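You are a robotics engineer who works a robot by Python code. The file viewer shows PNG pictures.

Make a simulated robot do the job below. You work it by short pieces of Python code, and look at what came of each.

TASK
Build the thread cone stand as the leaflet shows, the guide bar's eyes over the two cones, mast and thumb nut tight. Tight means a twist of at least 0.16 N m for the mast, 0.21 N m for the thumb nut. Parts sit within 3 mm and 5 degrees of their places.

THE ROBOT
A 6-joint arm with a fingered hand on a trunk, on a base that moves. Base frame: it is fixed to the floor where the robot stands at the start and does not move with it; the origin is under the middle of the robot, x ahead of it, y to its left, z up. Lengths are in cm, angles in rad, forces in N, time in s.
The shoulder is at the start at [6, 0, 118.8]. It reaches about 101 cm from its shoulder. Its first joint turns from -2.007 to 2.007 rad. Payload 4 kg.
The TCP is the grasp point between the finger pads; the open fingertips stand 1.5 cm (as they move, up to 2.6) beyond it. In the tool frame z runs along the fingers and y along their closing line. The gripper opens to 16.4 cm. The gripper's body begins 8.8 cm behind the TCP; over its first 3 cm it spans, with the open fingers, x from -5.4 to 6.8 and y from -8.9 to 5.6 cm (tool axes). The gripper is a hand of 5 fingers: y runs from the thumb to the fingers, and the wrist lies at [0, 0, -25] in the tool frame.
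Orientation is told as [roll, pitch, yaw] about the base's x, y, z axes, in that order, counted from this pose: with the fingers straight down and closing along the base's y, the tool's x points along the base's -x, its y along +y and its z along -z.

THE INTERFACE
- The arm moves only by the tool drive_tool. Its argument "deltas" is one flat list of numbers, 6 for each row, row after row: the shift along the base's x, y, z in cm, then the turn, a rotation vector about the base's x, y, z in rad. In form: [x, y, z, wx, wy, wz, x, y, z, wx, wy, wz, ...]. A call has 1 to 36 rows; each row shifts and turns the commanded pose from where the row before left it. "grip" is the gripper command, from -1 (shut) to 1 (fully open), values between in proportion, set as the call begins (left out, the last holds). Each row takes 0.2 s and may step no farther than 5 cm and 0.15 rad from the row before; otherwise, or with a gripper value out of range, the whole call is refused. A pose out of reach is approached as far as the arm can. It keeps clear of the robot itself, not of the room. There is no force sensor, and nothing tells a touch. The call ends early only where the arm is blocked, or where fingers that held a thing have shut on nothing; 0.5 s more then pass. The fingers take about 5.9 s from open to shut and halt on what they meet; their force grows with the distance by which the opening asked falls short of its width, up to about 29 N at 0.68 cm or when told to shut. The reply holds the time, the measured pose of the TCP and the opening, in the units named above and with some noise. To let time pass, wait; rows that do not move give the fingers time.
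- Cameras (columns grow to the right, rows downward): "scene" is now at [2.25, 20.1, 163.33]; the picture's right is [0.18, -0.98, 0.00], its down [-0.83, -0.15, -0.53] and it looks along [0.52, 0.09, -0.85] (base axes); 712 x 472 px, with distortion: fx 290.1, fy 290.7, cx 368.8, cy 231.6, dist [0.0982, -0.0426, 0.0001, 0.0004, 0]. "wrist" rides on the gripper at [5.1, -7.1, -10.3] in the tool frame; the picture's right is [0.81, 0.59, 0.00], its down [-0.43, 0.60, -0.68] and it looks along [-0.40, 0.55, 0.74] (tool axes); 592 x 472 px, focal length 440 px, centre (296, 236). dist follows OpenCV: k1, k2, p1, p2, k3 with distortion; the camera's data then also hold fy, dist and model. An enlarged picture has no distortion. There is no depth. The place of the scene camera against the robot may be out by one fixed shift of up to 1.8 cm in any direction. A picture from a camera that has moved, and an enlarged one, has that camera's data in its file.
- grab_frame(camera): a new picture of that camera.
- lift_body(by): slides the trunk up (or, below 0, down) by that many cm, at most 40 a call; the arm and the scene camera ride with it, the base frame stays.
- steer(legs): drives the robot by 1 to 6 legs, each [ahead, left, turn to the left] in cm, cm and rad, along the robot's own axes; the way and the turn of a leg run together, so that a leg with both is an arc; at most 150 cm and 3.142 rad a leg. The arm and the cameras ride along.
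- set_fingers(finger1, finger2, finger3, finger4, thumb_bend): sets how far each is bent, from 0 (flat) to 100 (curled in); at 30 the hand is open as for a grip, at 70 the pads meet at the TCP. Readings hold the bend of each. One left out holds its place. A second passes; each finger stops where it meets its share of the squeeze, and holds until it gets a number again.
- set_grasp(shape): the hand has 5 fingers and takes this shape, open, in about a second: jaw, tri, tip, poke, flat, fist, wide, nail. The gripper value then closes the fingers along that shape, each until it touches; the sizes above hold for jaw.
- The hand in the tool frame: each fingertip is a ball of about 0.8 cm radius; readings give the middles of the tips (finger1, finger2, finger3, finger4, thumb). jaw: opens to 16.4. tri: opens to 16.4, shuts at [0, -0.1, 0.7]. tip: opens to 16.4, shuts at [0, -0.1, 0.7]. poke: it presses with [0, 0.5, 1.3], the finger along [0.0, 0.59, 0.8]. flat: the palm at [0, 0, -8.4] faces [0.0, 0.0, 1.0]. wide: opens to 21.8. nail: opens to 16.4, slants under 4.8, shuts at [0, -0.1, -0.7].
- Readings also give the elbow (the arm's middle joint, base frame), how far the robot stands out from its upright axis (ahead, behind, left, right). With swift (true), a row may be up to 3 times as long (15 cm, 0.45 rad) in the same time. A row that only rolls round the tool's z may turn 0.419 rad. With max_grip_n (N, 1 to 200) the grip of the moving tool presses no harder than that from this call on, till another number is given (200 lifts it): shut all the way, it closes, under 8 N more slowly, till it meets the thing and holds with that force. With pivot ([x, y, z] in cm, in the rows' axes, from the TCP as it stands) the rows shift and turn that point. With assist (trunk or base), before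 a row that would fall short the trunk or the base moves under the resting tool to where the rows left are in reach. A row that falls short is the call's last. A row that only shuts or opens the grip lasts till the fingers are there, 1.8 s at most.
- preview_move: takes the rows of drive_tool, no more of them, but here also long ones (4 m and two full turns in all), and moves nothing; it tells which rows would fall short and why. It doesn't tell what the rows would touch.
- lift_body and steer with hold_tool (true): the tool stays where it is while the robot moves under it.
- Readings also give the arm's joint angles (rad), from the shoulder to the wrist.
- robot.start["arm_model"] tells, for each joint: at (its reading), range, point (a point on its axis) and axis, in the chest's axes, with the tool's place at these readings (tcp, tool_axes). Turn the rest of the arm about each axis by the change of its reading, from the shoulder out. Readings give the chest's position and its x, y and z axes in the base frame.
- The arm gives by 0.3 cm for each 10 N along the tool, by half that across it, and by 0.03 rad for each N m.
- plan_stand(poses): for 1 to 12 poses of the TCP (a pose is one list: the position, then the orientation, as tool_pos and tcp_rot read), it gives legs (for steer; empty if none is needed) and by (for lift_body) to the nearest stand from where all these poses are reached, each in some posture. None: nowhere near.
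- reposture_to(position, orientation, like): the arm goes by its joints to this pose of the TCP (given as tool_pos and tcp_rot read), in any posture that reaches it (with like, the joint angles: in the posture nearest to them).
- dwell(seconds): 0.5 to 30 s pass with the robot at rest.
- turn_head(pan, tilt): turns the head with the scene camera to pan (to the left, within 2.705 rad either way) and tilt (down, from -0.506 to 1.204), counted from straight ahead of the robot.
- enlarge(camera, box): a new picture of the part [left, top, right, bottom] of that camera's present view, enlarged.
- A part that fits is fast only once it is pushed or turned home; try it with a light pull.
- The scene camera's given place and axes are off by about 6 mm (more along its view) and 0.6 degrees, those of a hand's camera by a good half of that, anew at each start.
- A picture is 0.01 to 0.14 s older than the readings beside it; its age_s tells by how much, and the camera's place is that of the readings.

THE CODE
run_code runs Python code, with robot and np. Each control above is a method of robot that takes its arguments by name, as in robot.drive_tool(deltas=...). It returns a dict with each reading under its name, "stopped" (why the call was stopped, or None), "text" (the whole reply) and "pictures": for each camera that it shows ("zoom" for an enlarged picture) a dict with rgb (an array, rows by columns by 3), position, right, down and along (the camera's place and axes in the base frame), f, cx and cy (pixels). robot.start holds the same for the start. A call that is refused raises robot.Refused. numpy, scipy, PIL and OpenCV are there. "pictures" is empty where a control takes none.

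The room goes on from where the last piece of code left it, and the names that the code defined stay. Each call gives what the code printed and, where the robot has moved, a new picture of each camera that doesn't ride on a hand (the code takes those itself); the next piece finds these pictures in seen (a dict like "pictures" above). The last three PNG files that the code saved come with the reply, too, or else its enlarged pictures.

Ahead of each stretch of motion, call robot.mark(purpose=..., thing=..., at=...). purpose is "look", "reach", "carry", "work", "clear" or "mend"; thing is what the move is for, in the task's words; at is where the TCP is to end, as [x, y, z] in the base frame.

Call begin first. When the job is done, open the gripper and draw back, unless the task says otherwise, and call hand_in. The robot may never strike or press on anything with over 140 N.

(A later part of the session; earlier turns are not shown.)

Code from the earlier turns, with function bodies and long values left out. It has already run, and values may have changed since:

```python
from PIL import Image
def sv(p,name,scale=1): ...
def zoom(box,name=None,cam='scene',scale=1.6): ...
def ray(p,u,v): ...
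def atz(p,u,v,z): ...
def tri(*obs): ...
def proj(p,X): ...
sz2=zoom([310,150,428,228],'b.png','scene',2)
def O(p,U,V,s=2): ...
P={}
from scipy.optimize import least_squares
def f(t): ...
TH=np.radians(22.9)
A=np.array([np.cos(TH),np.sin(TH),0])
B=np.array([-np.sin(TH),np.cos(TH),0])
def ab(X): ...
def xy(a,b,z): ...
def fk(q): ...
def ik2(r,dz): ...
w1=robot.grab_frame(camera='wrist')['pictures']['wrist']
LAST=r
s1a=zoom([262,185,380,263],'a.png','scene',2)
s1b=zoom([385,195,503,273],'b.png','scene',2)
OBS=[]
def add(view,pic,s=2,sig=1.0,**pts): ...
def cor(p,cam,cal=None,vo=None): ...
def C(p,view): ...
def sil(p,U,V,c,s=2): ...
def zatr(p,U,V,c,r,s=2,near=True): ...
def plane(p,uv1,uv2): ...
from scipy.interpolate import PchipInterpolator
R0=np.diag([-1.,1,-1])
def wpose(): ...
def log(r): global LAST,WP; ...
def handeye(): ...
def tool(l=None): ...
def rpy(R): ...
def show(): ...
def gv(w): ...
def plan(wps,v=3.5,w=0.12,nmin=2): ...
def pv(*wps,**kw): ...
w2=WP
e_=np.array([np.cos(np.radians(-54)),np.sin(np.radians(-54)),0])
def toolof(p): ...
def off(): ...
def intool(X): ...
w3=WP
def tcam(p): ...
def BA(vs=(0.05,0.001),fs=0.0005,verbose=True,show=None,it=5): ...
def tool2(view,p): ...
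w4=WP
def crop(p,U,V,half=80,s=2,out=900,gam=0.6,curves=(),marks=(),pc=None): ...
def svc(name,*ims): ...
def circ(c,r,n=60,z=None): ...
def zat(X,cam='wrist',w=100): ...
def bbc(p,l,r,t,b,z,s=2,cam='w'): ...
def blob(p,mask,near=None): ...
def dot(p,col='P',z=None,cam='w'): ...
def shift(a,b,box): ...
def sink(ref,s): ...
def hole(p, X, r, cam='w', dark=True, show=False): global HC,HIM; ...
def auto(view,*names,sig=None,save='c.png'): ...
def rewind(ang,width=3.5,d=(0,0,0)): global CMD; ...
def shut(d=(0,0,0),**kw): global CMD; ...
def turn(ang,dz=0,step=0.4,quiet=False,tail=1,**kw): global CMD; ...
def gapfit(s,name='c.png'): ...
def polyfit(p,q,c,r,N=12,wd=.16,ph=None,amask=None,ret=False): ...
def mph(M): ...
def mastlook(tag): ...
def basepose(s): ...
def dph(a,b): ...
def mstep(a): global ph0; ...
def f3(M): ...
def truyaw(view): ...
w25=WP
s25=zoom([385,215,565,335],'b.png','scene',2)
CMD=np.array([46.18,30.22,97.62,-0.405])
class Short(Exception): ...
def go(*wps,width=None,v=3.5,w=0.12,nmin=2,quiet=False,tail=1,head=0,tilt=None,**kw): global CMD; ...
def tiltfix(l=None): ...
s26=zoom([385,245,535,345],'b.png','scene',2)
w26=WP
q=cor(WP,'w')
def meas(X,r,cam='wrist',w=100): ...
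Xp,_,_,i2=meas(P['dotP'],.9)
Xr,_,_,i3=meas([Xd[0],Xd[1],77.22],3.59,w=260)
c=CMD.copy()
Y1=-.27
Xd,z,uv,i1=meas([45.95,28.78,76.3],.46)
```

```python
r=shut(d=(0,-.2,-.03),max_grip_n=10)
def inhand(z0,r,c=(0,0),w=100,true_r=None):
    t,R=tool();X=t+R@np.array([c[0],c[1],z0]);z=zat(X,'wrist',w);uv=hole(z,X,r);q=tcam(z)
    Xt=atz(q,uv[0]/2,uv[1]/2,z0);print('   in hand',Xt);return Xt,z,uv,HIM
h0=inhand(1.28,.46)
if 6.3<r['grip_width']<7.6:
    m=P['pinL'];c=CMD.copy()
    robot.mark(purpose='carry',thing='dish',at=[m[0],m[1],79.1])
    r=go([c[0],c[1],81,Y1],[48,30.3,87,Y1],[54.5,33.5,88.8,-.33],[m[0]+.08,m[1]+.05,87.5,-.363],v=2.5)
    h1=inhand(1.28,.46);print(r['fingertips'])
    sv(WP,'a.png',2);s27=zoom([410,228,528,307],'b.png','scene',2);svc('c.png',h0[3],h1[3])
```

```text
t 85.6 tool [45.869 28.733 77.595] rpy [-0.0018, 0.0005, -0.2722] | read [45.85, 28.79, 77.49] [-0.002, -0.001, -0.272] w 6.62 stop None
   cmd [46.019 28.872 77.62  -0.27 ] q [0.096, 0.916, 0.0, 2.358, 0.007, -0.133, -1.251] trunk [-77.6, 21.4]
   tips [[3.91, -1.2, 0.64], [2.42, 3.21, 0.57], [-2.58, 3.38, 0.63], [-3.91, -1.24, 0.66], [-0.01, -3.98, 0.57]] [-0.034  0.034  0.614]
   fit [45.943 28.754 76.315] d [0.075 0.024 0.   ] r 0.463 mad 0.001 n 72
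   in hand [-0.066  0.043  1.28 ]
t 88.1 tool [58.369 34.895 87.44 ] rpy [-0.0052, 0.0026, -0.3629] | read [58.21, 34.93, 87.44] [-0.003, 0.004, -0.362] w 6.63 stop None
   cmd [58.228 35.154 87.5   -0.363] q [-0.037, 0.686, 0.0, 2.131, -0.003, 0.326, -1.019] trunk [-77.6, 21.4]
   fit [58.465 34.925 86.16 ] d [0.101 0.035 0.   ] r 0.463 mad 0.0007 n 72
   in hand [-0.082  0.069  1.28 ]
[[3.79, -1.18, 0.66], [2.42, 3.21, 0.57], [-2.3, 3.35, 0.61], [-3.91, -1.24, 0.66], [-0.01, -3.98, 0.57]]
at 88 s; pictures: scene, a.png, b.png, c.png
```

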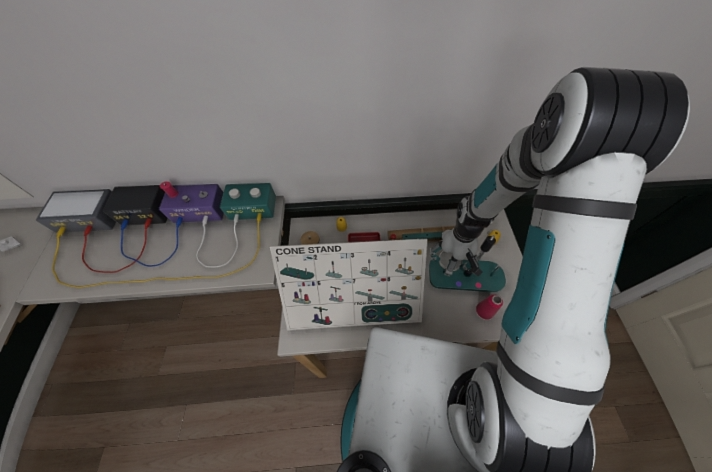

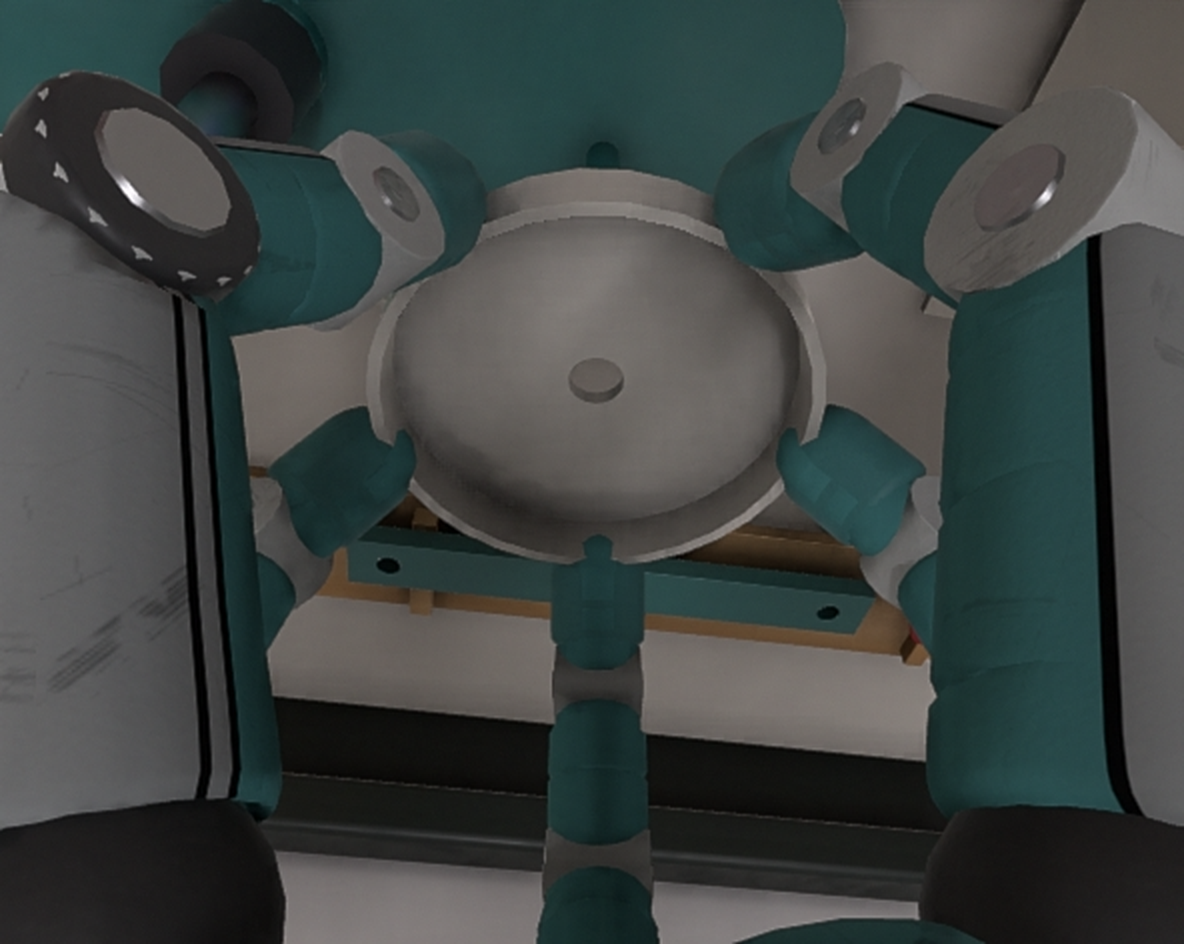

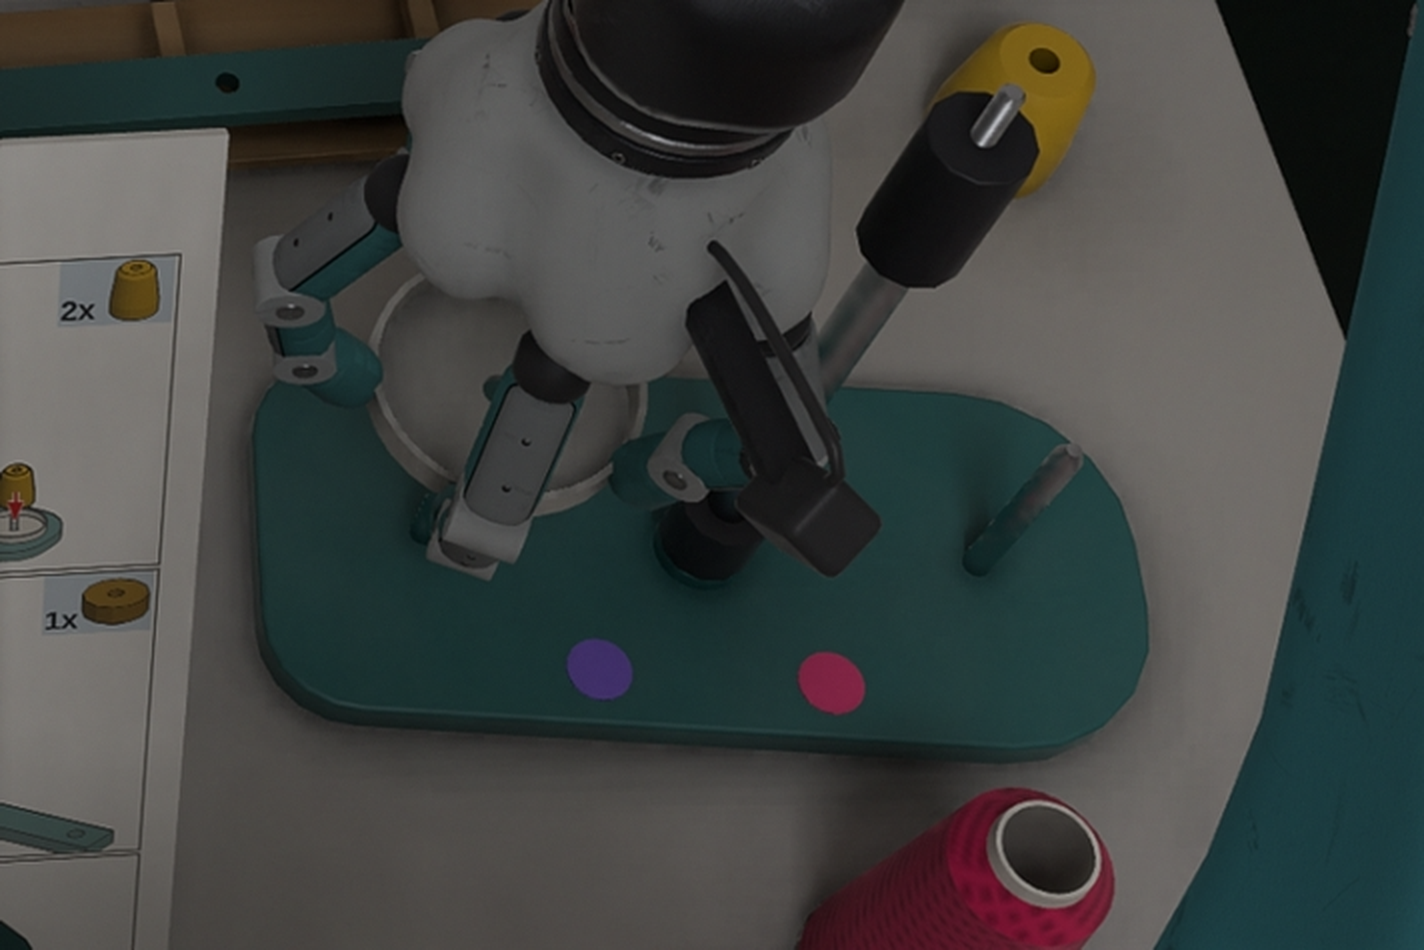

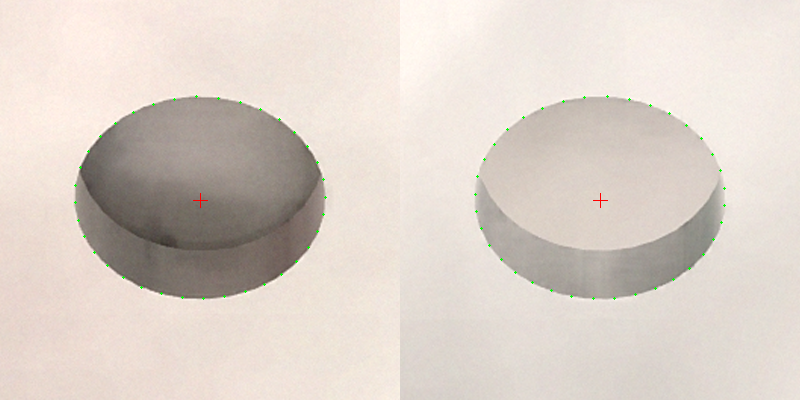

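```python
i=auto('w27','barR','barL',save=None)
ZB=P['dotP'][2]-.04
zp=zat(np.r_[P['pinL'][:2],ZB]);zf=zat(np.r_[P['stud'][:2],80.5],w=130)
add('w27',h1[1],sig=2,d27=h1[2])
i+=auto('s27','dotP','dotR','barC','ad1',save=None)
add('s27',s27,mtop2=(1013,92))
Xs,zs,uvs,ih=meas([58.35,34.95,87.08],3.58,'scene')
BA(vs=(0.06,0.0015),show=['pinL','pinR','stud'])
t,R=tool2('w27',WP);print('tool',t,'hole',t+R@h1[0],'pin',P['pinL'],'scene rim',atz(C(zs,'s27'),uvs[0]/2,uvs[1]/2,t[2]-.37))
Image.fromarray(np.concatenate([np.concatenate(i[:3],1),np.concatenate(i[3:5]+[ih],1)])).save('a.png')
pq=C(zp,'w27');u,v=proj(pq,np.r_[P['pinL'][:2],ZB])[0]*2
pf=C(zf,'w27');u2,v2=proj(pf,np.r_[P['stud'][:2],80.5])[0]*2
svc('b.png',crop(zp,u,v,200,out=700,pc=pq,curves=[circ(P['pinL'],.4,z=ZB)]),crop(zf,u2+100,v2,450,out=700,pc=pf,curves=[circ(P['stud'],1.28,z=80.5),circ(P['stud'],.6,z=80.5)]))
```

```text
fit [73.691 36.529 78.174] d [ 0.054 -0.131  0.   ] r 0.394 mad 0.0035 n 72
   fit [67.437 50.664 78.173] d [ 0.111 -0.246  0.   ] r 0.393 mad 0.0034 n 72
   fit [55.605 29.606 77.461] d [ 0.004 -0.009  0.   ] r 0.896 mad 0.0018 n 72
   fit [57.313 23.438 77.463] d [ 0.015 -0.012  0.   ] r 0.903 mad 0.0018 n 72
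   fit [70.485 43.763 78.175] d [ 0.008 -0.02   0.   ] r 0.354 mad 0.003 n 72
   fit [77.482 21.018 80.804] d [ 0.023 -0.028  0.   ] r 0.445 mad 0.0026 n 72
   fit [58.394 34.954 87.08 ] d [0.044 0.004 0.   ] r 3.606 mad 0.0141 n 72
cost 82.5 dof 162 [('s0 pinL', np.float64(-2.6))]
s [ 0.908 -0.755 -0.706] [-6.241 -4.301 -1.351] sd [0.116 0.147 0.104] [1.56  1.271 1.328]
w [-0.022  0.148 -0.109] [-2.976 -4.67   0.1  ] sd [0.03  0.029 0.052] [1.149 1.259 1.121]
pinL [58.163 35.093 84.86 ] ab [67.234  9.694] sd [0.027 0.026 0.057]
pinR [62.324 20.07  84.86 ] ab [65.222 -5.764] sd [0.029 0.029 0.057]
stud [60.248 27.584 79.35 ] ab [66.234  1.966] sd [0.031 0.031 0.066]
w23 [ 0.011  0.026 -0.086] [ 0.319  0.298 -0.171]
w24 [ 0.04  -0.046  0.026] [-0.437 -0.672 -1.113]
w25 [-0.071 -0.024 -0.059] [-0.505  1.409 -0.364]
w27 [-0.117  0.035  0.079] [1.28  0.57  1.783]
s27 [ 0.001 -0.001  0.   ] [0.092 0.075 0.124]
tool [58.238 34.956 87.521] hole [58.333 34.988 86.24 ] pin [58.163 35.093 84.86 ] scene rim [58.354 34.964 87.151]
at 88 s; pictures: a.png, b.png
```

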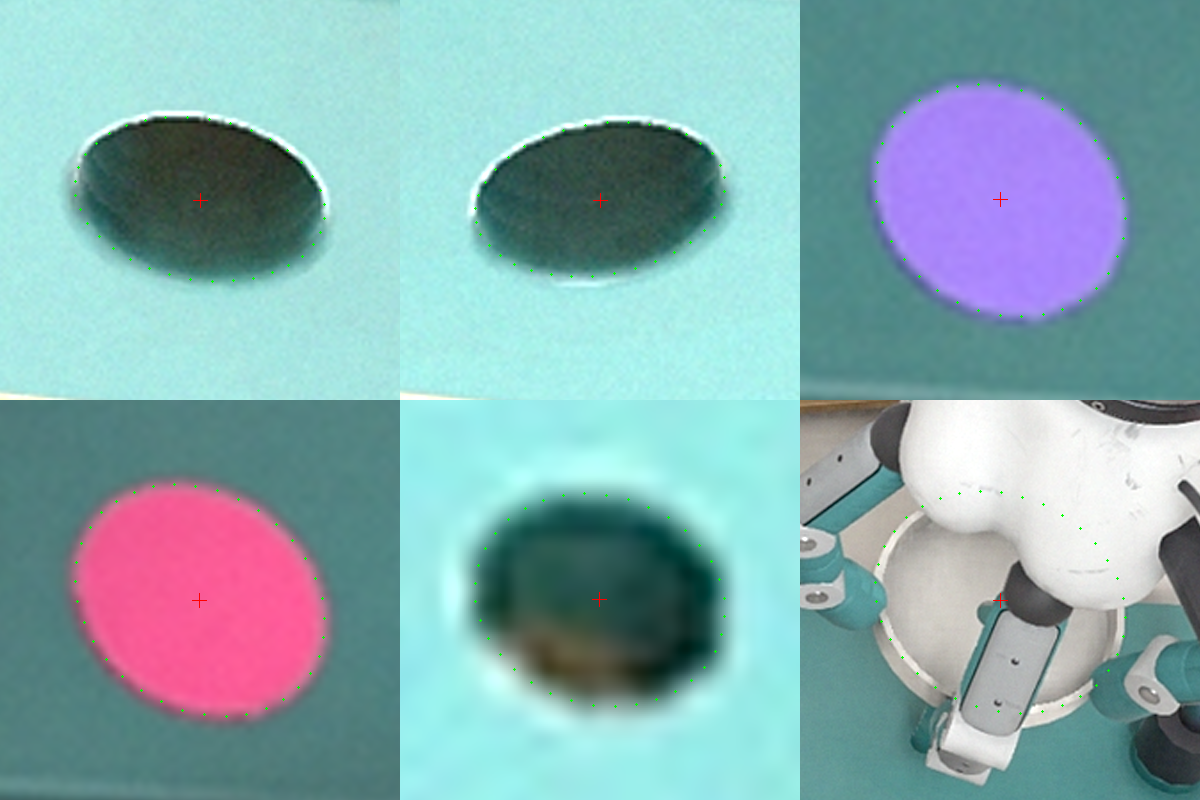

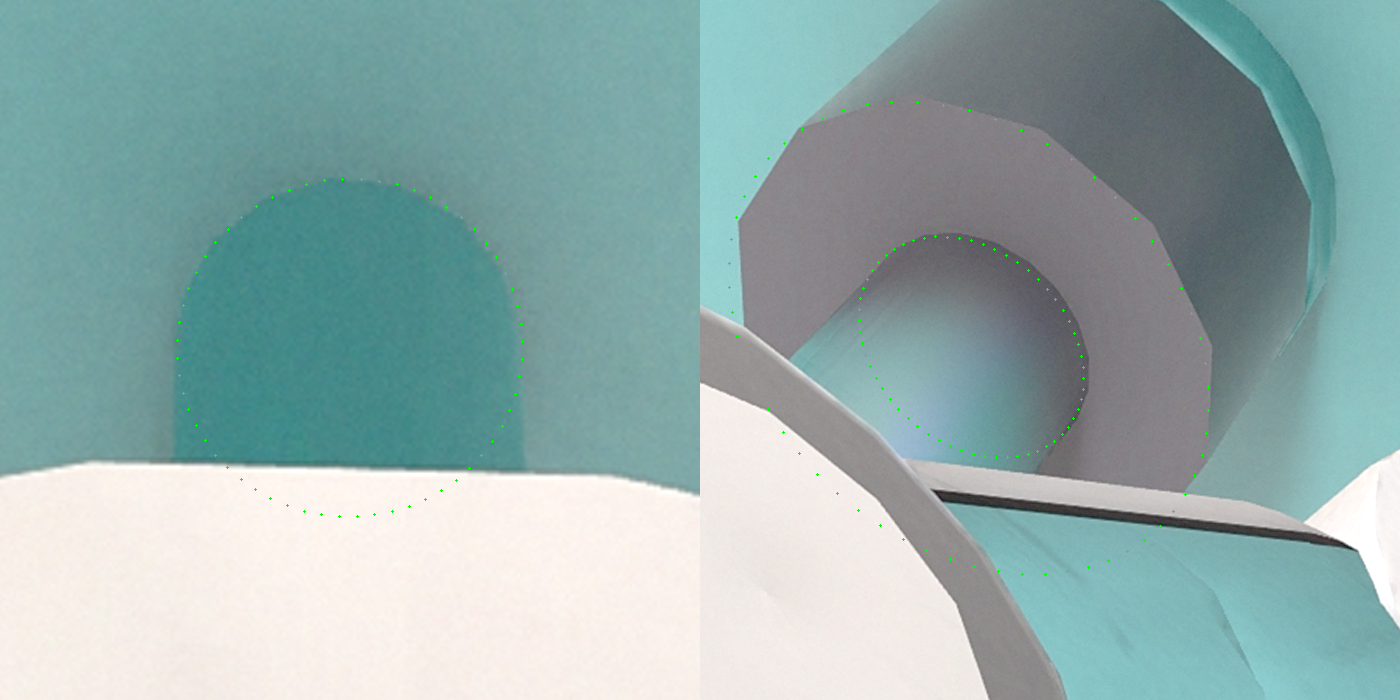

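```python
c=CMD.copy()
r=go(c+[-.17,.11,-.5,0],c+[-.17,.11,-1.9,0],v=.5)
sv(WP,'a.png',1.5);print(r['fingertips'])
```

```text
t 89.6 tool [58.225 35.206 85.685] rpy [-0.0025, 0.0013, -0.3617] | read [58.03, 35.14, 85.68] [-0.003, 0.002, -0.362] w 6.69 stop None
   cmd [58.058 35.264 85.6   -0.363] q [-0.042, 0.735, 0.0, 2.117, -0.005, 0.291, -1.011] trunk [-77.6, 21.4]
[[3.78, -1.36, 0.59], [2.42, 3.21, 0.57], [-2.34, 3.3, 0.65], [-3.91, -1.24, 0.66], [-0.01, -3.98, 0.57]]
at 90 s; pictures: scene, a.png
```

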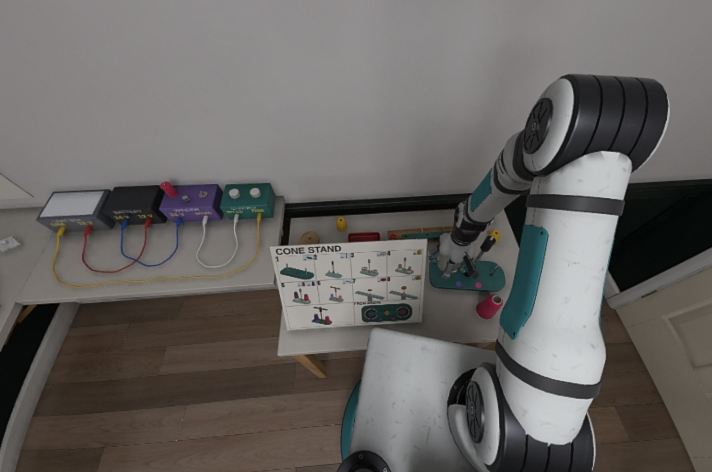

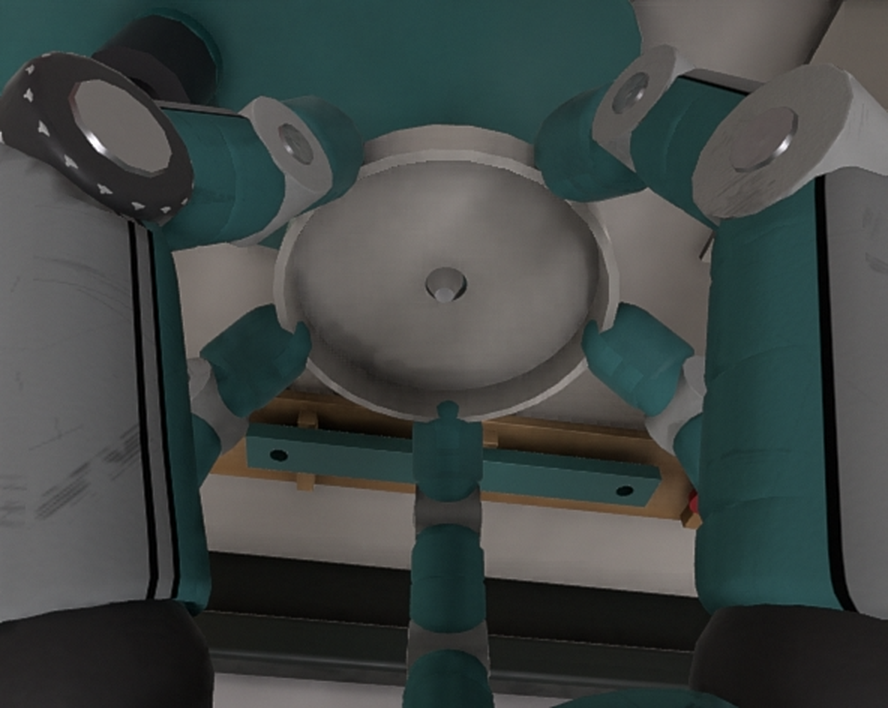

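```python
w27=WP
r=go([CMD[0],CMD[1],78.95,CMD[3]],v=1.5)
sv(WP,'a.png',1.5);s28=zoom([400,215,550,315],'b.png','scene',1.6)
def fing(p,U,V,ang,side,lat=.85):
    o,d=ray(tcam(p),U/2,V/2);e=np.array([np.cos(ang),np.sin(ang),0]);n=np.array([-e[1],e[0],0]);X=o+d*(side*lat-o@n)/(d@n);return np.array([X@e,X[2]])
a1=np.radians(-18);at=np.radians(-90)
for nm,p,pts in [('2.4',w4,[(855,300),(712,258),(308,280),(504,306)]),('3.8',w3,[(912,255),(755,212),(256,234),(464,259)]),('5.4',w2,[(980,210),(808,158),(207,195),(423,214)]),('6.6',w27,[(1020,188),(840,128),(165,170),(397,193)]),('8.8',w26,[(1095,145),(908,57),(80,128),(332,126)])]:
    print(nm,'f1',fing(p,*pts[0],a1,-1),fing(p,*pts[1],a1,-1),'th',fing(p,*pts[2],at,1),fing(p,*pts[3],at,1))
print(fing(w27,1137,112,a1,-1),fing(w27,2,160,at,1))
t,R=tool2('w27',h1[1]);q=C(s27,'s27')
for uv in [(880,525),(835,575),(740,510),(810,465),(550,365)]: print([R.T@(atz(q,uv[0]/2,uv[1]/2,t[2]+h)-t) for h in (9,11,13)])
```

```text
t 91.4 tool [58.192 35.128 78.803] rpy [-0.0029, -0.0027, -0.3616] | read [58.08, 35.19, 79.0] [-0.001, 0.001, -0.362] w 6.69 stop None
   cmd [58.058 35.264 78.95  -0.363] q [-0.042, 0.922, 0.0, 2.035, -0.003, 0.185, -1.014] trunk [-77.6, 21.4]
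2.4 f1 [ 5.009 -3.742] [ 3.528 -0.847] th [ 5.366 -3.883] [ 3.089 -1.355]
3.8 f1 [ 5.616 -3.836] [ 4.282 -0.874] th [ 5.909 -3.909] [ 3.818 -1.285]
5.4 f1 [ 6.226 -4.027] [ 5.119 -0.954] th [ 6.362 -3.977] [ 4.504 -1.275]
6.6 f1 [ 6.532 -4.172] [ 5.572 -1.044] th [ 6.686 -4.115] [ 4.884 -1.401]
8.8 f1 [ 7.05  -4.399] [ 6.483 -1.098] th [ 7.232 -4.439] [ 5.808 -1.451]
[ 7.347 -4.436] [ 7.378 -5.237]
[array([ 3.26 , -9.228, -8.949]), array([  4.485,  -9.167, -10.945]), array([  5.709,  -9.107, -12.941])]
[array([ 5.005, -9.04 , -8.944]), array([  6.182,  -8.984, -10.94 ]), array([  7.359,  -8.929, -12.936])]
[array([ 4.962, -6.6  , -8.954]), array([  6.14 ,  -6.611, -10.95 ]), array([  7.318,  -6.622, -12.946])]
[array([ 2.944, -7.273, -8.959]), array([  4.177,  -7.266, -10.954]), array([  5.409,  -7.258, -12.95 ])]
[array([ 4.536, -1.359, -8.978]), array([  5.726,  -1.512, -10.973]), array([  6.915,  -1.665, -12.968])]
at 91 s; pictures: scene, a.png, b.png
```

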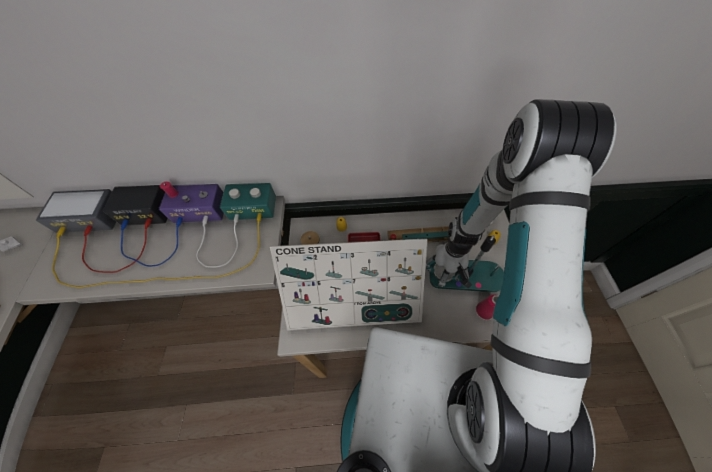

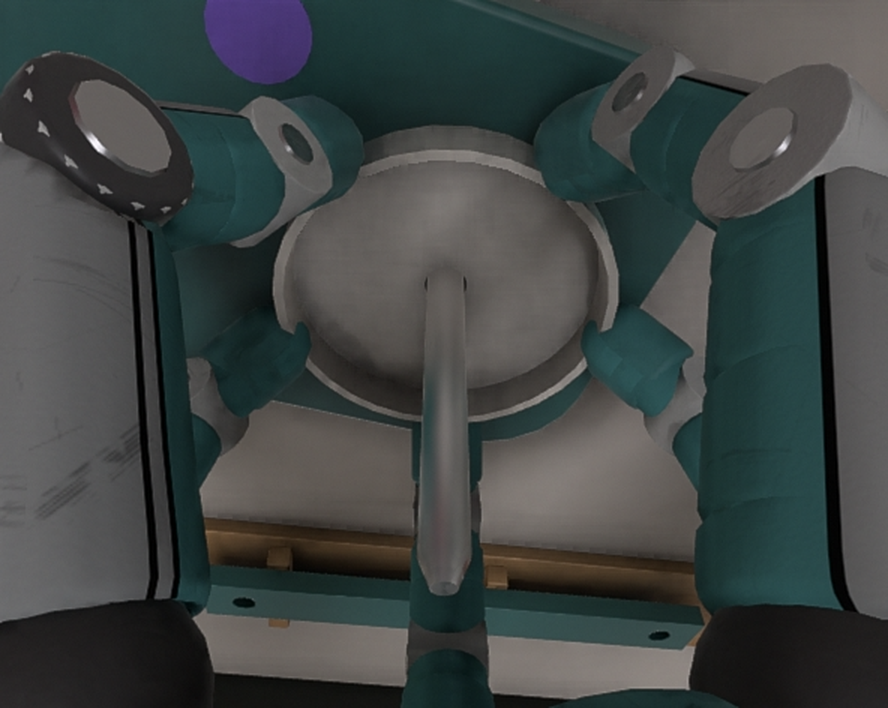

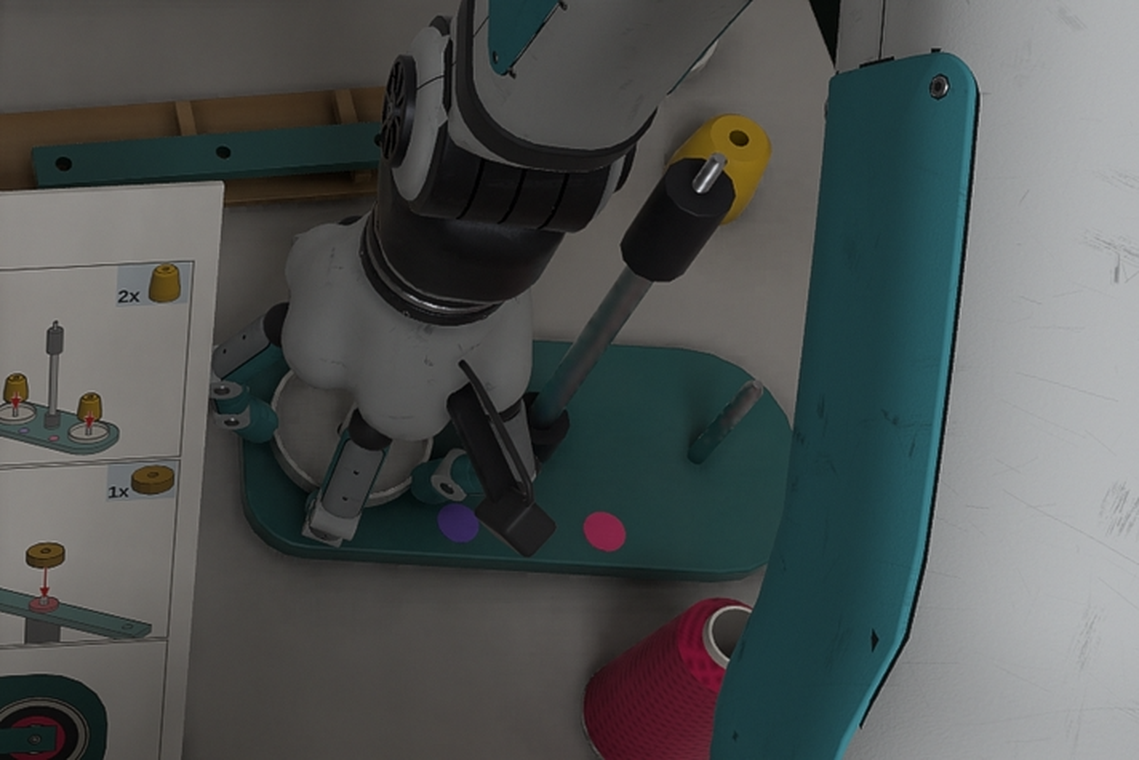

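```python
from scipy.optimize import minimize
ZT=75.98
FA=np.radians([-18,54,126,198,-90])
def hand(w,held=()):
    S=[];J=np.array([[w/2+.8,.65,.88],[np.interp(w,[0,2.4,8.8,16.4],[2.4,3.5,6.5,9.3]),-1.1,1.1],[np.interp(w,[0,2.4,5.4,8.8,16.4],[4.3,5.2,6.3,7.2,8.3]),-4.2,1.2],[4.5,-9.3,1.2],[4.3,-11.5,1.4],[3.5,-13.3,1.5]])
    L=np.concatenate([np.linspace(J[i],J[i+1],n,endpoint=False) for i,n in enumerate([2,3,4,1,1])]+[J[-1:]])
    for a in FA: S+=[[r*np.cos(a),r*np.sin(a),z,q] for r,z,q in L]
    S+=[[0,0,z,q] for z,q in[(-12.5,4),(-15.5,3.6),(-18.5,3.6),(-21.5,4),(-25,5),(-29,4.5)]]
    S+=[[r*e_[0],r*e_[1],z,q] for r,z,q in[(9.6,-11.2,2),(7.8,-12.8,1.4),(6,-13.5,1.4)]]
    return np.array(S+list(held))
def cyl(X,c,r0,r1,z0,z1):
    rr=np.interp(X[...,2],[z0,z1],[r0,r1]);dr=np.hypot(X[...,0]-c[0],X[...,1]-c[1])-rr;dz=np.maximum(z0-X[...,2],X[...,2]-z1)
    return np.hypot(np.maximum(dr,0),np.maximum(dz,0))+np.minimum(np.maximum(dr,dz),0)
def box(X,c,ax,h):
    q=np.abs((X-c)@np.array(ax).T)-h;return np.linalg.norm(np.maximum(q,0),axis=-1)+np.minimum(q.max(-1),0)
EZ=np.array([0,0,1.]);LU=(.5*A+.866*EZ);LN=np.cross(B,LU)
OB={'rod':lambda X:cyl(X,P['stud'],.6,.6,78,102.6),'head':lambda X:cyl(X,P['stud'],1.3,1.3,95.5,100.6),'foot':lambda X:cyl(X,P['stud'],1.3,1.3,77,80.5),
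'pinL':lambda X:cyl(X,P['pinL'],.4,.4,77,84.9),'pinR':lambda X:cyl(X,P['pinR'],.4,.4,77,84.9),
'coneR':lambda X:cyl(X,P['coneR'],2.85,2,76,87),'coneP':lambda X:cyl(X,P['coneP'],2.85,2,76,87),
'ad1':lambda X:cyl(X,P['ad1'],2.1,1.6,76,80.8),'ad2':lambda X:cyl(X,P['ad2'],2.1,1.6,76,80.8),
'leaf':lambda X:box(X,xy(59.3,40.6,89.3),[B,LU,LN],[21,15.1,.4]),
'wall':lambda X:96.7-X@A,'rail':lambda X:box(X,xy(96.1,20,80.3),[A,B,EZ],[1,100,2.5]),
'bin':lambda X:box(X,xy(80.7,35.3,77.3),[A,B,EZ],[5.4,6,1.4])}
def clear(Q,w,held=(),skip=(),rep=True,dens=3):
    s=np.arange(len(Q));u=np.linspace(0,s[-1],dens*(len(Q)-1)+1);D=np.array([np.interp(u,s,Q[:,i]) for i in range(4)]).T
    H=hand(w,held);L=H[:,:3]@R0.T;c,sn=np.cos(D[:,3])[:,None],np.sin(D[:,3])[:,None]
    X=np.stack([D[:,0:1]+c*L[:,0]-sn*L[:,1],D[:,1:2]+sn*L[:,0]+c*L[:,1],D[:,2:3]+L[:,2]+0*c],-1)
    out={k:(f(X)-H[:,3]).min(1) for k,f in OB.items() if k not in skip}
    if rep: print('clear:',{k:(round(float(v.min()),2),round(float(u[v.argmin()]),1)) for k,v in out.items() if v.min()<3.5},'rows',len(Q)-1)
    return out
def optpath(pre,mid,post,w,held=(),skip=(),need=2.0,v=3.):
    mid=np.array(mid,float);sc=np.array([1,1,1,.1])
    ends=clear(np.array([CMD]+list(pre)),w,held,skip,False),clear(np.array(list(post)+[post[-1]]),w,held,skip,False)
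    nd={k:min(need,ends[0][k].min(),ends[1][k].min()) for k in ends[0]}
    def dense(x):
        W=np.array([CMD]+list(pre)+list(x.reshape(-1,4)*sc)+list(post));d=np.linalg.norm(np.diff(W*[1,1,1,20],axis=0),axis=1)
        d=np.maximum(np.linalg.norm(np.diff(W[:,:3],axis=0),axis=1)/v,np.abs(np.diff(W[:,3]))/.12)+1e-6;s=np.r_[0,np.cumsum(d)]
        return PchipInterpolator(s,W)(np.linspace(0,s[-1],70))
    def f(x):
        D=dense(x);o=clear(D,w,held,skip,False,1);dd=np.diff(D*[1,1,1,15],axis=0)
        return np.linalg.norm(dd,axis=1).sum()+10*(np.diff(dd,axis=0)**2).sum()+30*sum((np.maximum(nd[k]-c,0)**2).sum() for k,c in o.items())
    s=minimize(f,(mid/sc).ravel(),method='L-BFGS-B',options=dict(maxiter=40,eps=1e-3));wps=list(pre)+list(s.x.reshape(-1,4)*sc)+list(post)
    print(np.array(wps));rows,Q=plan(wps,v);clear(Q,w,held,skip);return wps
d=P['dish2']
for y in (-1.4,-1.3,-1.176,-1.05,-.9,-.15,0.08,.25):
    print(y,end=' ');clear(np.array([[d[0],d[1],85,y],[d[0],d[1],77.6,y]]),8.2)
m=P['pinR']
for y in (-.99,.265): print(y,end=' ');clear(np.array([[m[0],m[1],88,y],[m[0],m[1],79,y]]),8.2)
```

```text
-1.4 clear: {'ad1': (0.82, 1.0), 'wall': (-0.02, 0.0), 'rail': (-1.62, 1.0)} rows 1
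-1.3 clear: {'ad1': (0.36, 1.0), 'wall': (0.29, 0.0), 'rail': (-1.31, 1.0)} rows 1
-1.176 clear: {'ad1': (0.01, 1.0), 'wall': (0.75, 0.0), 'rail': (-0.85, 1.0)} rows 1
-1.05 clear: {'ad1': (0.0, 1.0), 'wall': (0.31, 0.0), 'rail': (-1.29, 1.0)} rows 1
-0.9 clear: {'ad1': (0.43, 1.0), 'wall': (-0.13, 0.0), 'rail': (-1.73, 1.0)} rows 1
-0.15 clear: {'ad1': (0.85, 1.0), 'wall': (-0.04, 0.0), 'rail': (-1.64, 1.0)} rows 1
0.08 clear: {'ad1': (0.02, 1.0), 'wall': (0.75, 0.0), 'rail': (-0.85, 1.0)} rows 1
0.25 clear: {'ad1': (0.08, 1.0), 'wall': (0.17, 0.0), 'rail': (-1.43, 1.0)} rows 1
-0.99 clear: {'rod': (2.33, 1.0), 'head': (2.18, 0.0), 'foot': (2.17, 1.0), 'pinR': (2.6, 1.0), 'coneR': (1.3, 1.0)} rows 1
0.265 clear: {'rod': (2.33, 1.0), 'head': (2.17, 0.0), 'foot': (2.16, 1.0), 'pinR': (2.6, 1.0), 'coneP': (2.02, 1.0)} rows 1
at 91 s; pictures: none, as the robot has not moved
```

```python
wr=zoom([330,392,430,472],'a.png','wrist',1.5);w28=WP
def prof(p,u,v0,v1,vert=True):
    im=p['rgb'].astype(float).mean(2);return (im[v0:v1,u-3:u+4].mean(1) if vert else im[u-2:u+3,v0:v1].mean(0))
print(np.round(prof(w3,20,40,140,False)).astype(int))
print(np.round(prof(w25,200,330,410)).astype(int))
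print(np.round(prof(w27,200,355,440)).astype(int))
print(np.round(prof(w28,200,410,472)).astype(int))
print(np.round(prof(s1a,450,80,200)).astype(int))
```

```text
[102 101  98  95  90  86  81  77  75  70  35  15  15  17  18  20  22  23  22  23  23  23  23  22  22  21  21  21  21  20  20  20  20  20  20  20  20
  20  20  20  20  21  21  21  21  21  21  22  22  23  25  26  29  32  34  34  33  29  25  25  33  39  40  38  38  38  36  36  35  30  29  31  29  28
  27  27  27  13   6   6   7   7   7   8   8   8   8   8   8   7   8   8   6   9  33  48  63  75  76  78]
[112 113 110 110 110 108 106 105 102 101 101 101 106  70  20   8  12  12  13  14  15  15  15  15  16  16  16  17  16  15  15  16  14  14  12  11  11
   9  13  35  24  23  25  25  25  25  25  25  25  25  25  25  25  26  37  54  56  38  34  38  37  37  36  35  34  32  54  95  97  99 101 104 109 114
 119 121 123 125 126 128]
[102 101 101  98  97  96  96  95  94  93  93  92  90  88  86  86  89  78  25   8  13  13  14  14  15  15  15  17  16  16  17  17  17  17  17  17  17
  17  17  17  16  17  16  17  17  16  16  15  15  15  14  13  12  12  11   9  13  36  24  18  22  23  23  22  22  23  24  24  24  23  23  23  23  24
  24  24  24  25  24  24  27  33  42  54  57]
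[ 61  61  59  67 102 102 100 100 100 101 101 101 101 102 102 103 103 103 104 104 103 103 104 104 105 105 105 105 102 102 101 101 100  99  98  99  98
  96  94  93  94  96  68  21  10  14  15  15  16  17  17  17  18  17  18  18  18  19  19  19  19  19]
[102 100 100  98  98  97  94  91  88  84  79  72  67  68  63  32  12  15  17  18  19  20  20  21  21  21  21  21  21  21  21  22  21  21  21  21  21
  21  21  21  20  21  23  28  47  60  51  40  29  21  18  16  16  15  15  15  15  15  16  15  16  15  15  15  15  15  17  21   6   6   6   6   6   7
   7   8   8   8   8   7   7   7   7   7   7   7   8   7   7   7   7   7   8   7   7   7   7   6   6   6   6   6   5   6   5   2  22  53  65  65  65
  66  66  64  64  63  63  62  62  62]
at 91 s; pictures: a.png
```

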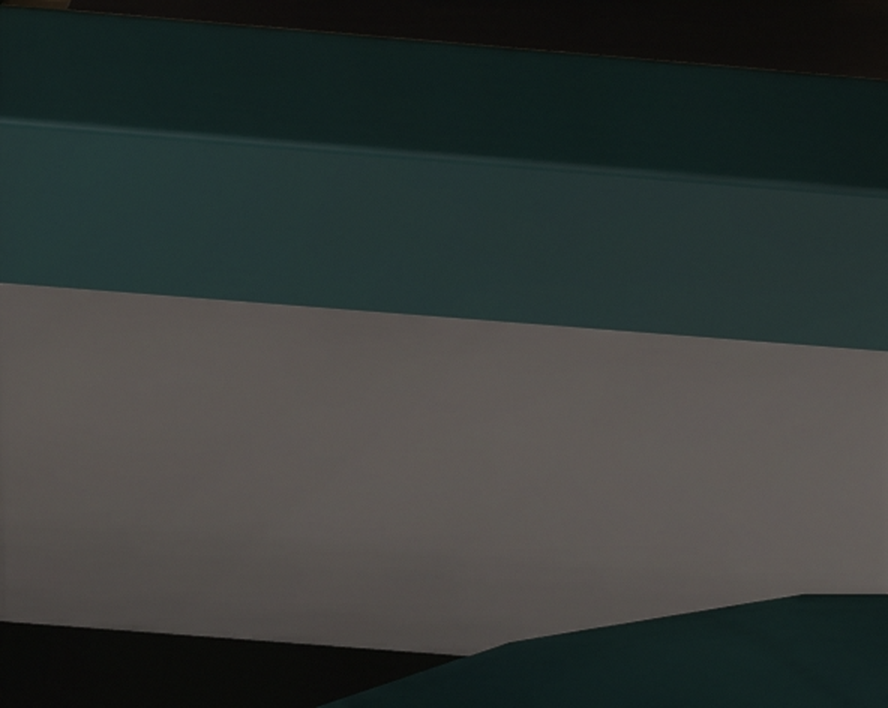

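```python
def line(obs,th=None):
    def f(x):
        t=x[2] if th is None else th;a=np.array([np.cos(t),np.sin(t),0]);res=[]
        for p,u,v in obs:
            o,d=ray(p,u,v);o2=np.array([(o-[86,25,0])@a,o[2]]);d2=np.array([d@a,d[2]]);d2/=np.linalg.norm(d2);e=x[:2]-o2;res.append(e[0]*d2[1]-e[1]*d2[0])
        return res+[(x[2]-TH)*1]
    s=least_squares(f,[8,80,TH]);print('a',(s.x[0]+np.array([86,25,0])@A).round(2),'z',s.x[1].round(2),np.degrees(s.x[2]).round(2),s.fun);return s.x[2]
W3,W25,W27,W28,S1=C(w3,'w3'),C(w25,'w25'),cor(w27,'w'),cor(w28,'w'),C(s1a,'s1')
th=line([(W3,134.5,20.5),(W25,200.5,343.8),(W27,200.5,373),(W28,200.5,452.8),(S1,450.5,186.8),(C(s1b,'s1'),1400/2,141/2),(C(sz2,'s0'),1190/2,128/2)])
line([(W3,50.2,20.5),(W25,200.5,397.6),(S1,450.5,95.4),(C(w1,'w1'),70,125),(C(w1,'w1'),955/2,728/2)],th)
line([(W3,117.3,20.5),(W25,200.5,368.9),(W27,200.5,412.8),(S1,450.5,148)],th)
line([(W3,95.5,20.5),(W25,200.5,387),(W27,200.5,439),(S1,450.5,125.5)],th)
```

```text
a 94.5 z 75.95 22.91 [ 0.008  0.027  0.101 -0.085 -0.027 -0.012 -0.015  0.   ]
a 97.62 z 81.49 22.9 [ 0.057  0.034 -0.012 -0.166  0.092  0.   ]
a 94.74 z 79.46 22.9 [-0.11  -0.1    0.001  0.194  0.   ]
a 95.29 z 81.37 22.9 [-0.02   0.03  -0.037  0.023  0.   ]
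at 91 s; pictures: none, as the robot has not moved
```

```python
OB['wall']=lambda X:97.4-X@A;OB['rail']=lambda X:box(X,xy(96.4,20,80.3),[A,B,EZ],[1.2,100,1.2])
d=P['dish2'];c=CMD.copy();Y2=-1.176;dd=d-.3*A
wps=optpath([[c[0],c[1],81,c[3]]],[[c[0]+.5,c[1]+.3,87.5,-.42],[64,36.5,89,-.8],[75,31,88,-1.1],[dd[0]-1,dd[1],85,Y2]],[[dd[0],dd[1],82.5,Y2]],7.9,need=1.8)
```

```text
[[58.058 35.264 81.    -0.363]
 [60.2   36.037 85.9   -0.519]
 [63.611 36.534 87.227 -0.687]
 [74.699 31.389 85.043 -0.948]
 [83.464 26.441 83.071 -1.126]
 [85.705 25.14  82.5   -1.176]]
clear: {'rod': (1.67, 5.7), 'head': (2.04, 8.3), 'foot': (2.23, 0.0), 'pinL': (1.7, 4.3), 'ad1': (1.79, 13.3), 'wall': (1.81, 15.0), 'rail': (1.42, 15.0)} rows 15
at 91 s; pictures: none, as the robot has not moved
```

```python
wps=np.array(wps);wps[1:4,2]+=.7
robot.mark(purpose='reach',thing='dish',at=[dd[0],dd[1],77.6])
r=go(*wps,width=7.9,v=3,head=1)
sv(WP,'a.png',2);s29=zoom([400,190,550,300],'b.png','scene',1.6)
Xd,z,uv,i1=meas(P['dish2'],.46);print('in tool',intool(Xd),r['fingertips']);svc('c.png',i1)
```

```text
t 96.0 tool [85.853 25.039 82.303] rpy [-0.0032, -0.0011, -1.1779] | read [85.68, 25.04, 82.29] [-0.002, 0.0, -1.18] w 7.99 stop None
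   cmd [85.705 25.14  82.5   -1.176] q [0.182, 1.306, 0.0, 0.956, 0.0, 0.88, -0.424] trunk [-77.6, 21.4]
   fit [86.022 25.267 76.291] d [0.04 0.01 0.  ] r 0.462 mad 0.0007 n 72
in tool [0.152 0.263 6.011] [[4.57, -1.54, 0.62], [2.76, 3.74, 0.56], [-2.81, 3.9, 0.56], [-4.47, -1.47, 0.62], [-0.02, -4.86, 0.61]]
at 96 s; pictures: scene, a.png, b.png, c.png
```

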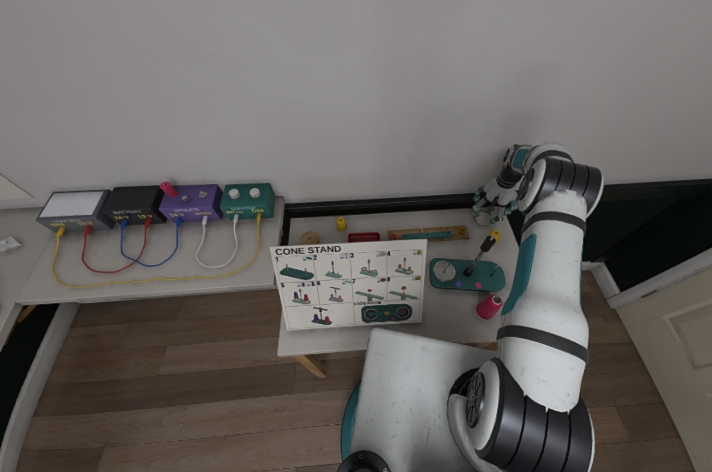

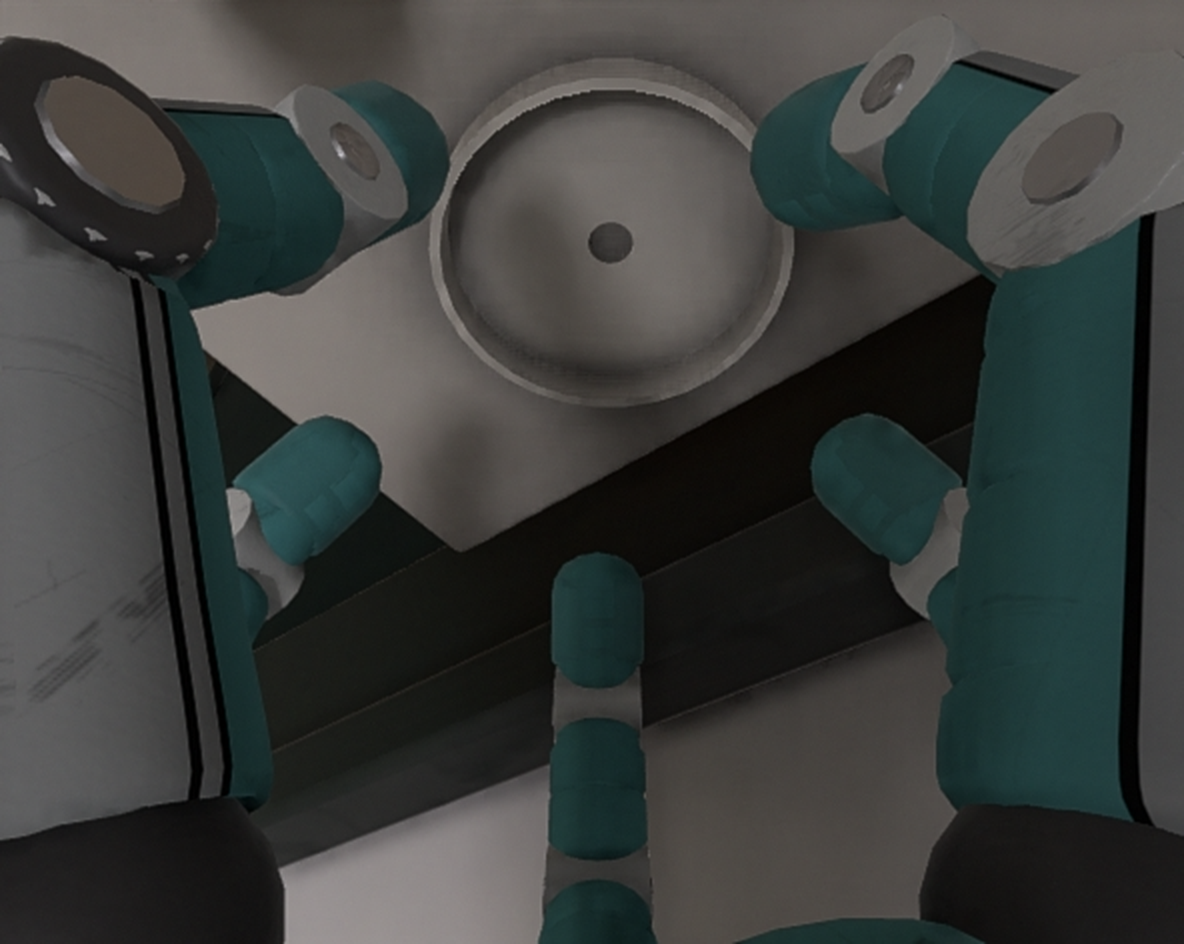

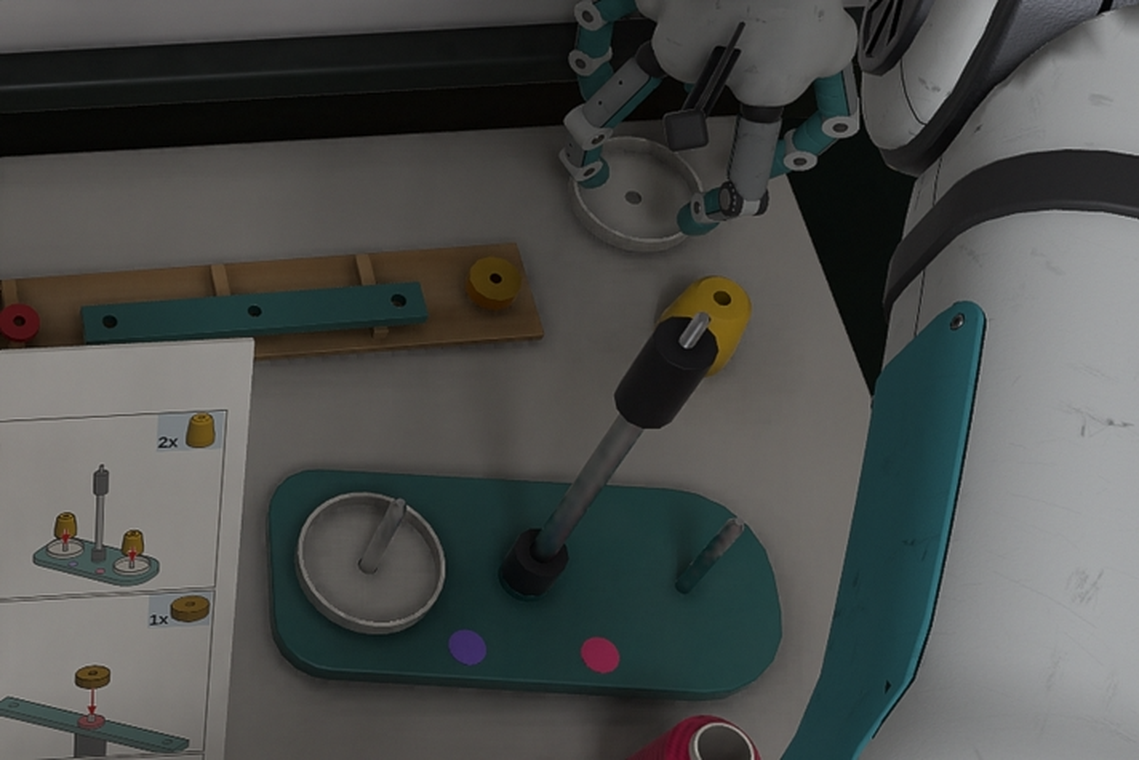

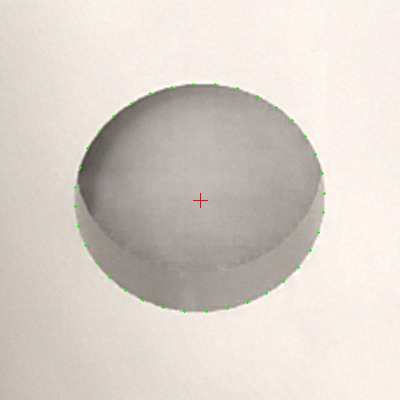

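```python
c=CMD.copy();s_=.14*B-.05*A
r=go(c+[s_[0],s_[1],-1.5,0],c+[s_[0],s_[1],-4.45,0],v=1.0)
sv(WP,'a.png',2);s30=zoom([430,180,548,259],'b.png','scene',1.6)
Xd,z,uv,i1=meas(P['dish2'],.46);print('in tool',intool(Xd),r['fingertips']);svc('c.png',i1)
```

```text
t 97.8 tool [85.648 25.245 77.943] rpy [-0.0028, 0.0013, -1.1776] | read [85.58, 25.21, 77.99] [-0.001, 0.0, -1.18] w 7.99 stop None
   cmd [85.605 25.25  78.05  -1.176] q [0.18, 1.405, 0.0, 0.883, 0.0, 0.853, -0.422] trunk [-77.6, 21.4]
   fit [86.023 25.397 76.291] d [0.041 0.14  0.   ] r 0.461 mad 0.0008 n 72
in tool [-0.006  0.409  1.652] [[4.57, -1.54, 0.62], [2.76, 3.74, 0.56], [-2.81, 3.9, 0.56], [-4.47, -1.47, 0.62], [-0.02, -4.86, 0.61]]
at 98 s; pictures: scene, a.png, b.png, c.png
```

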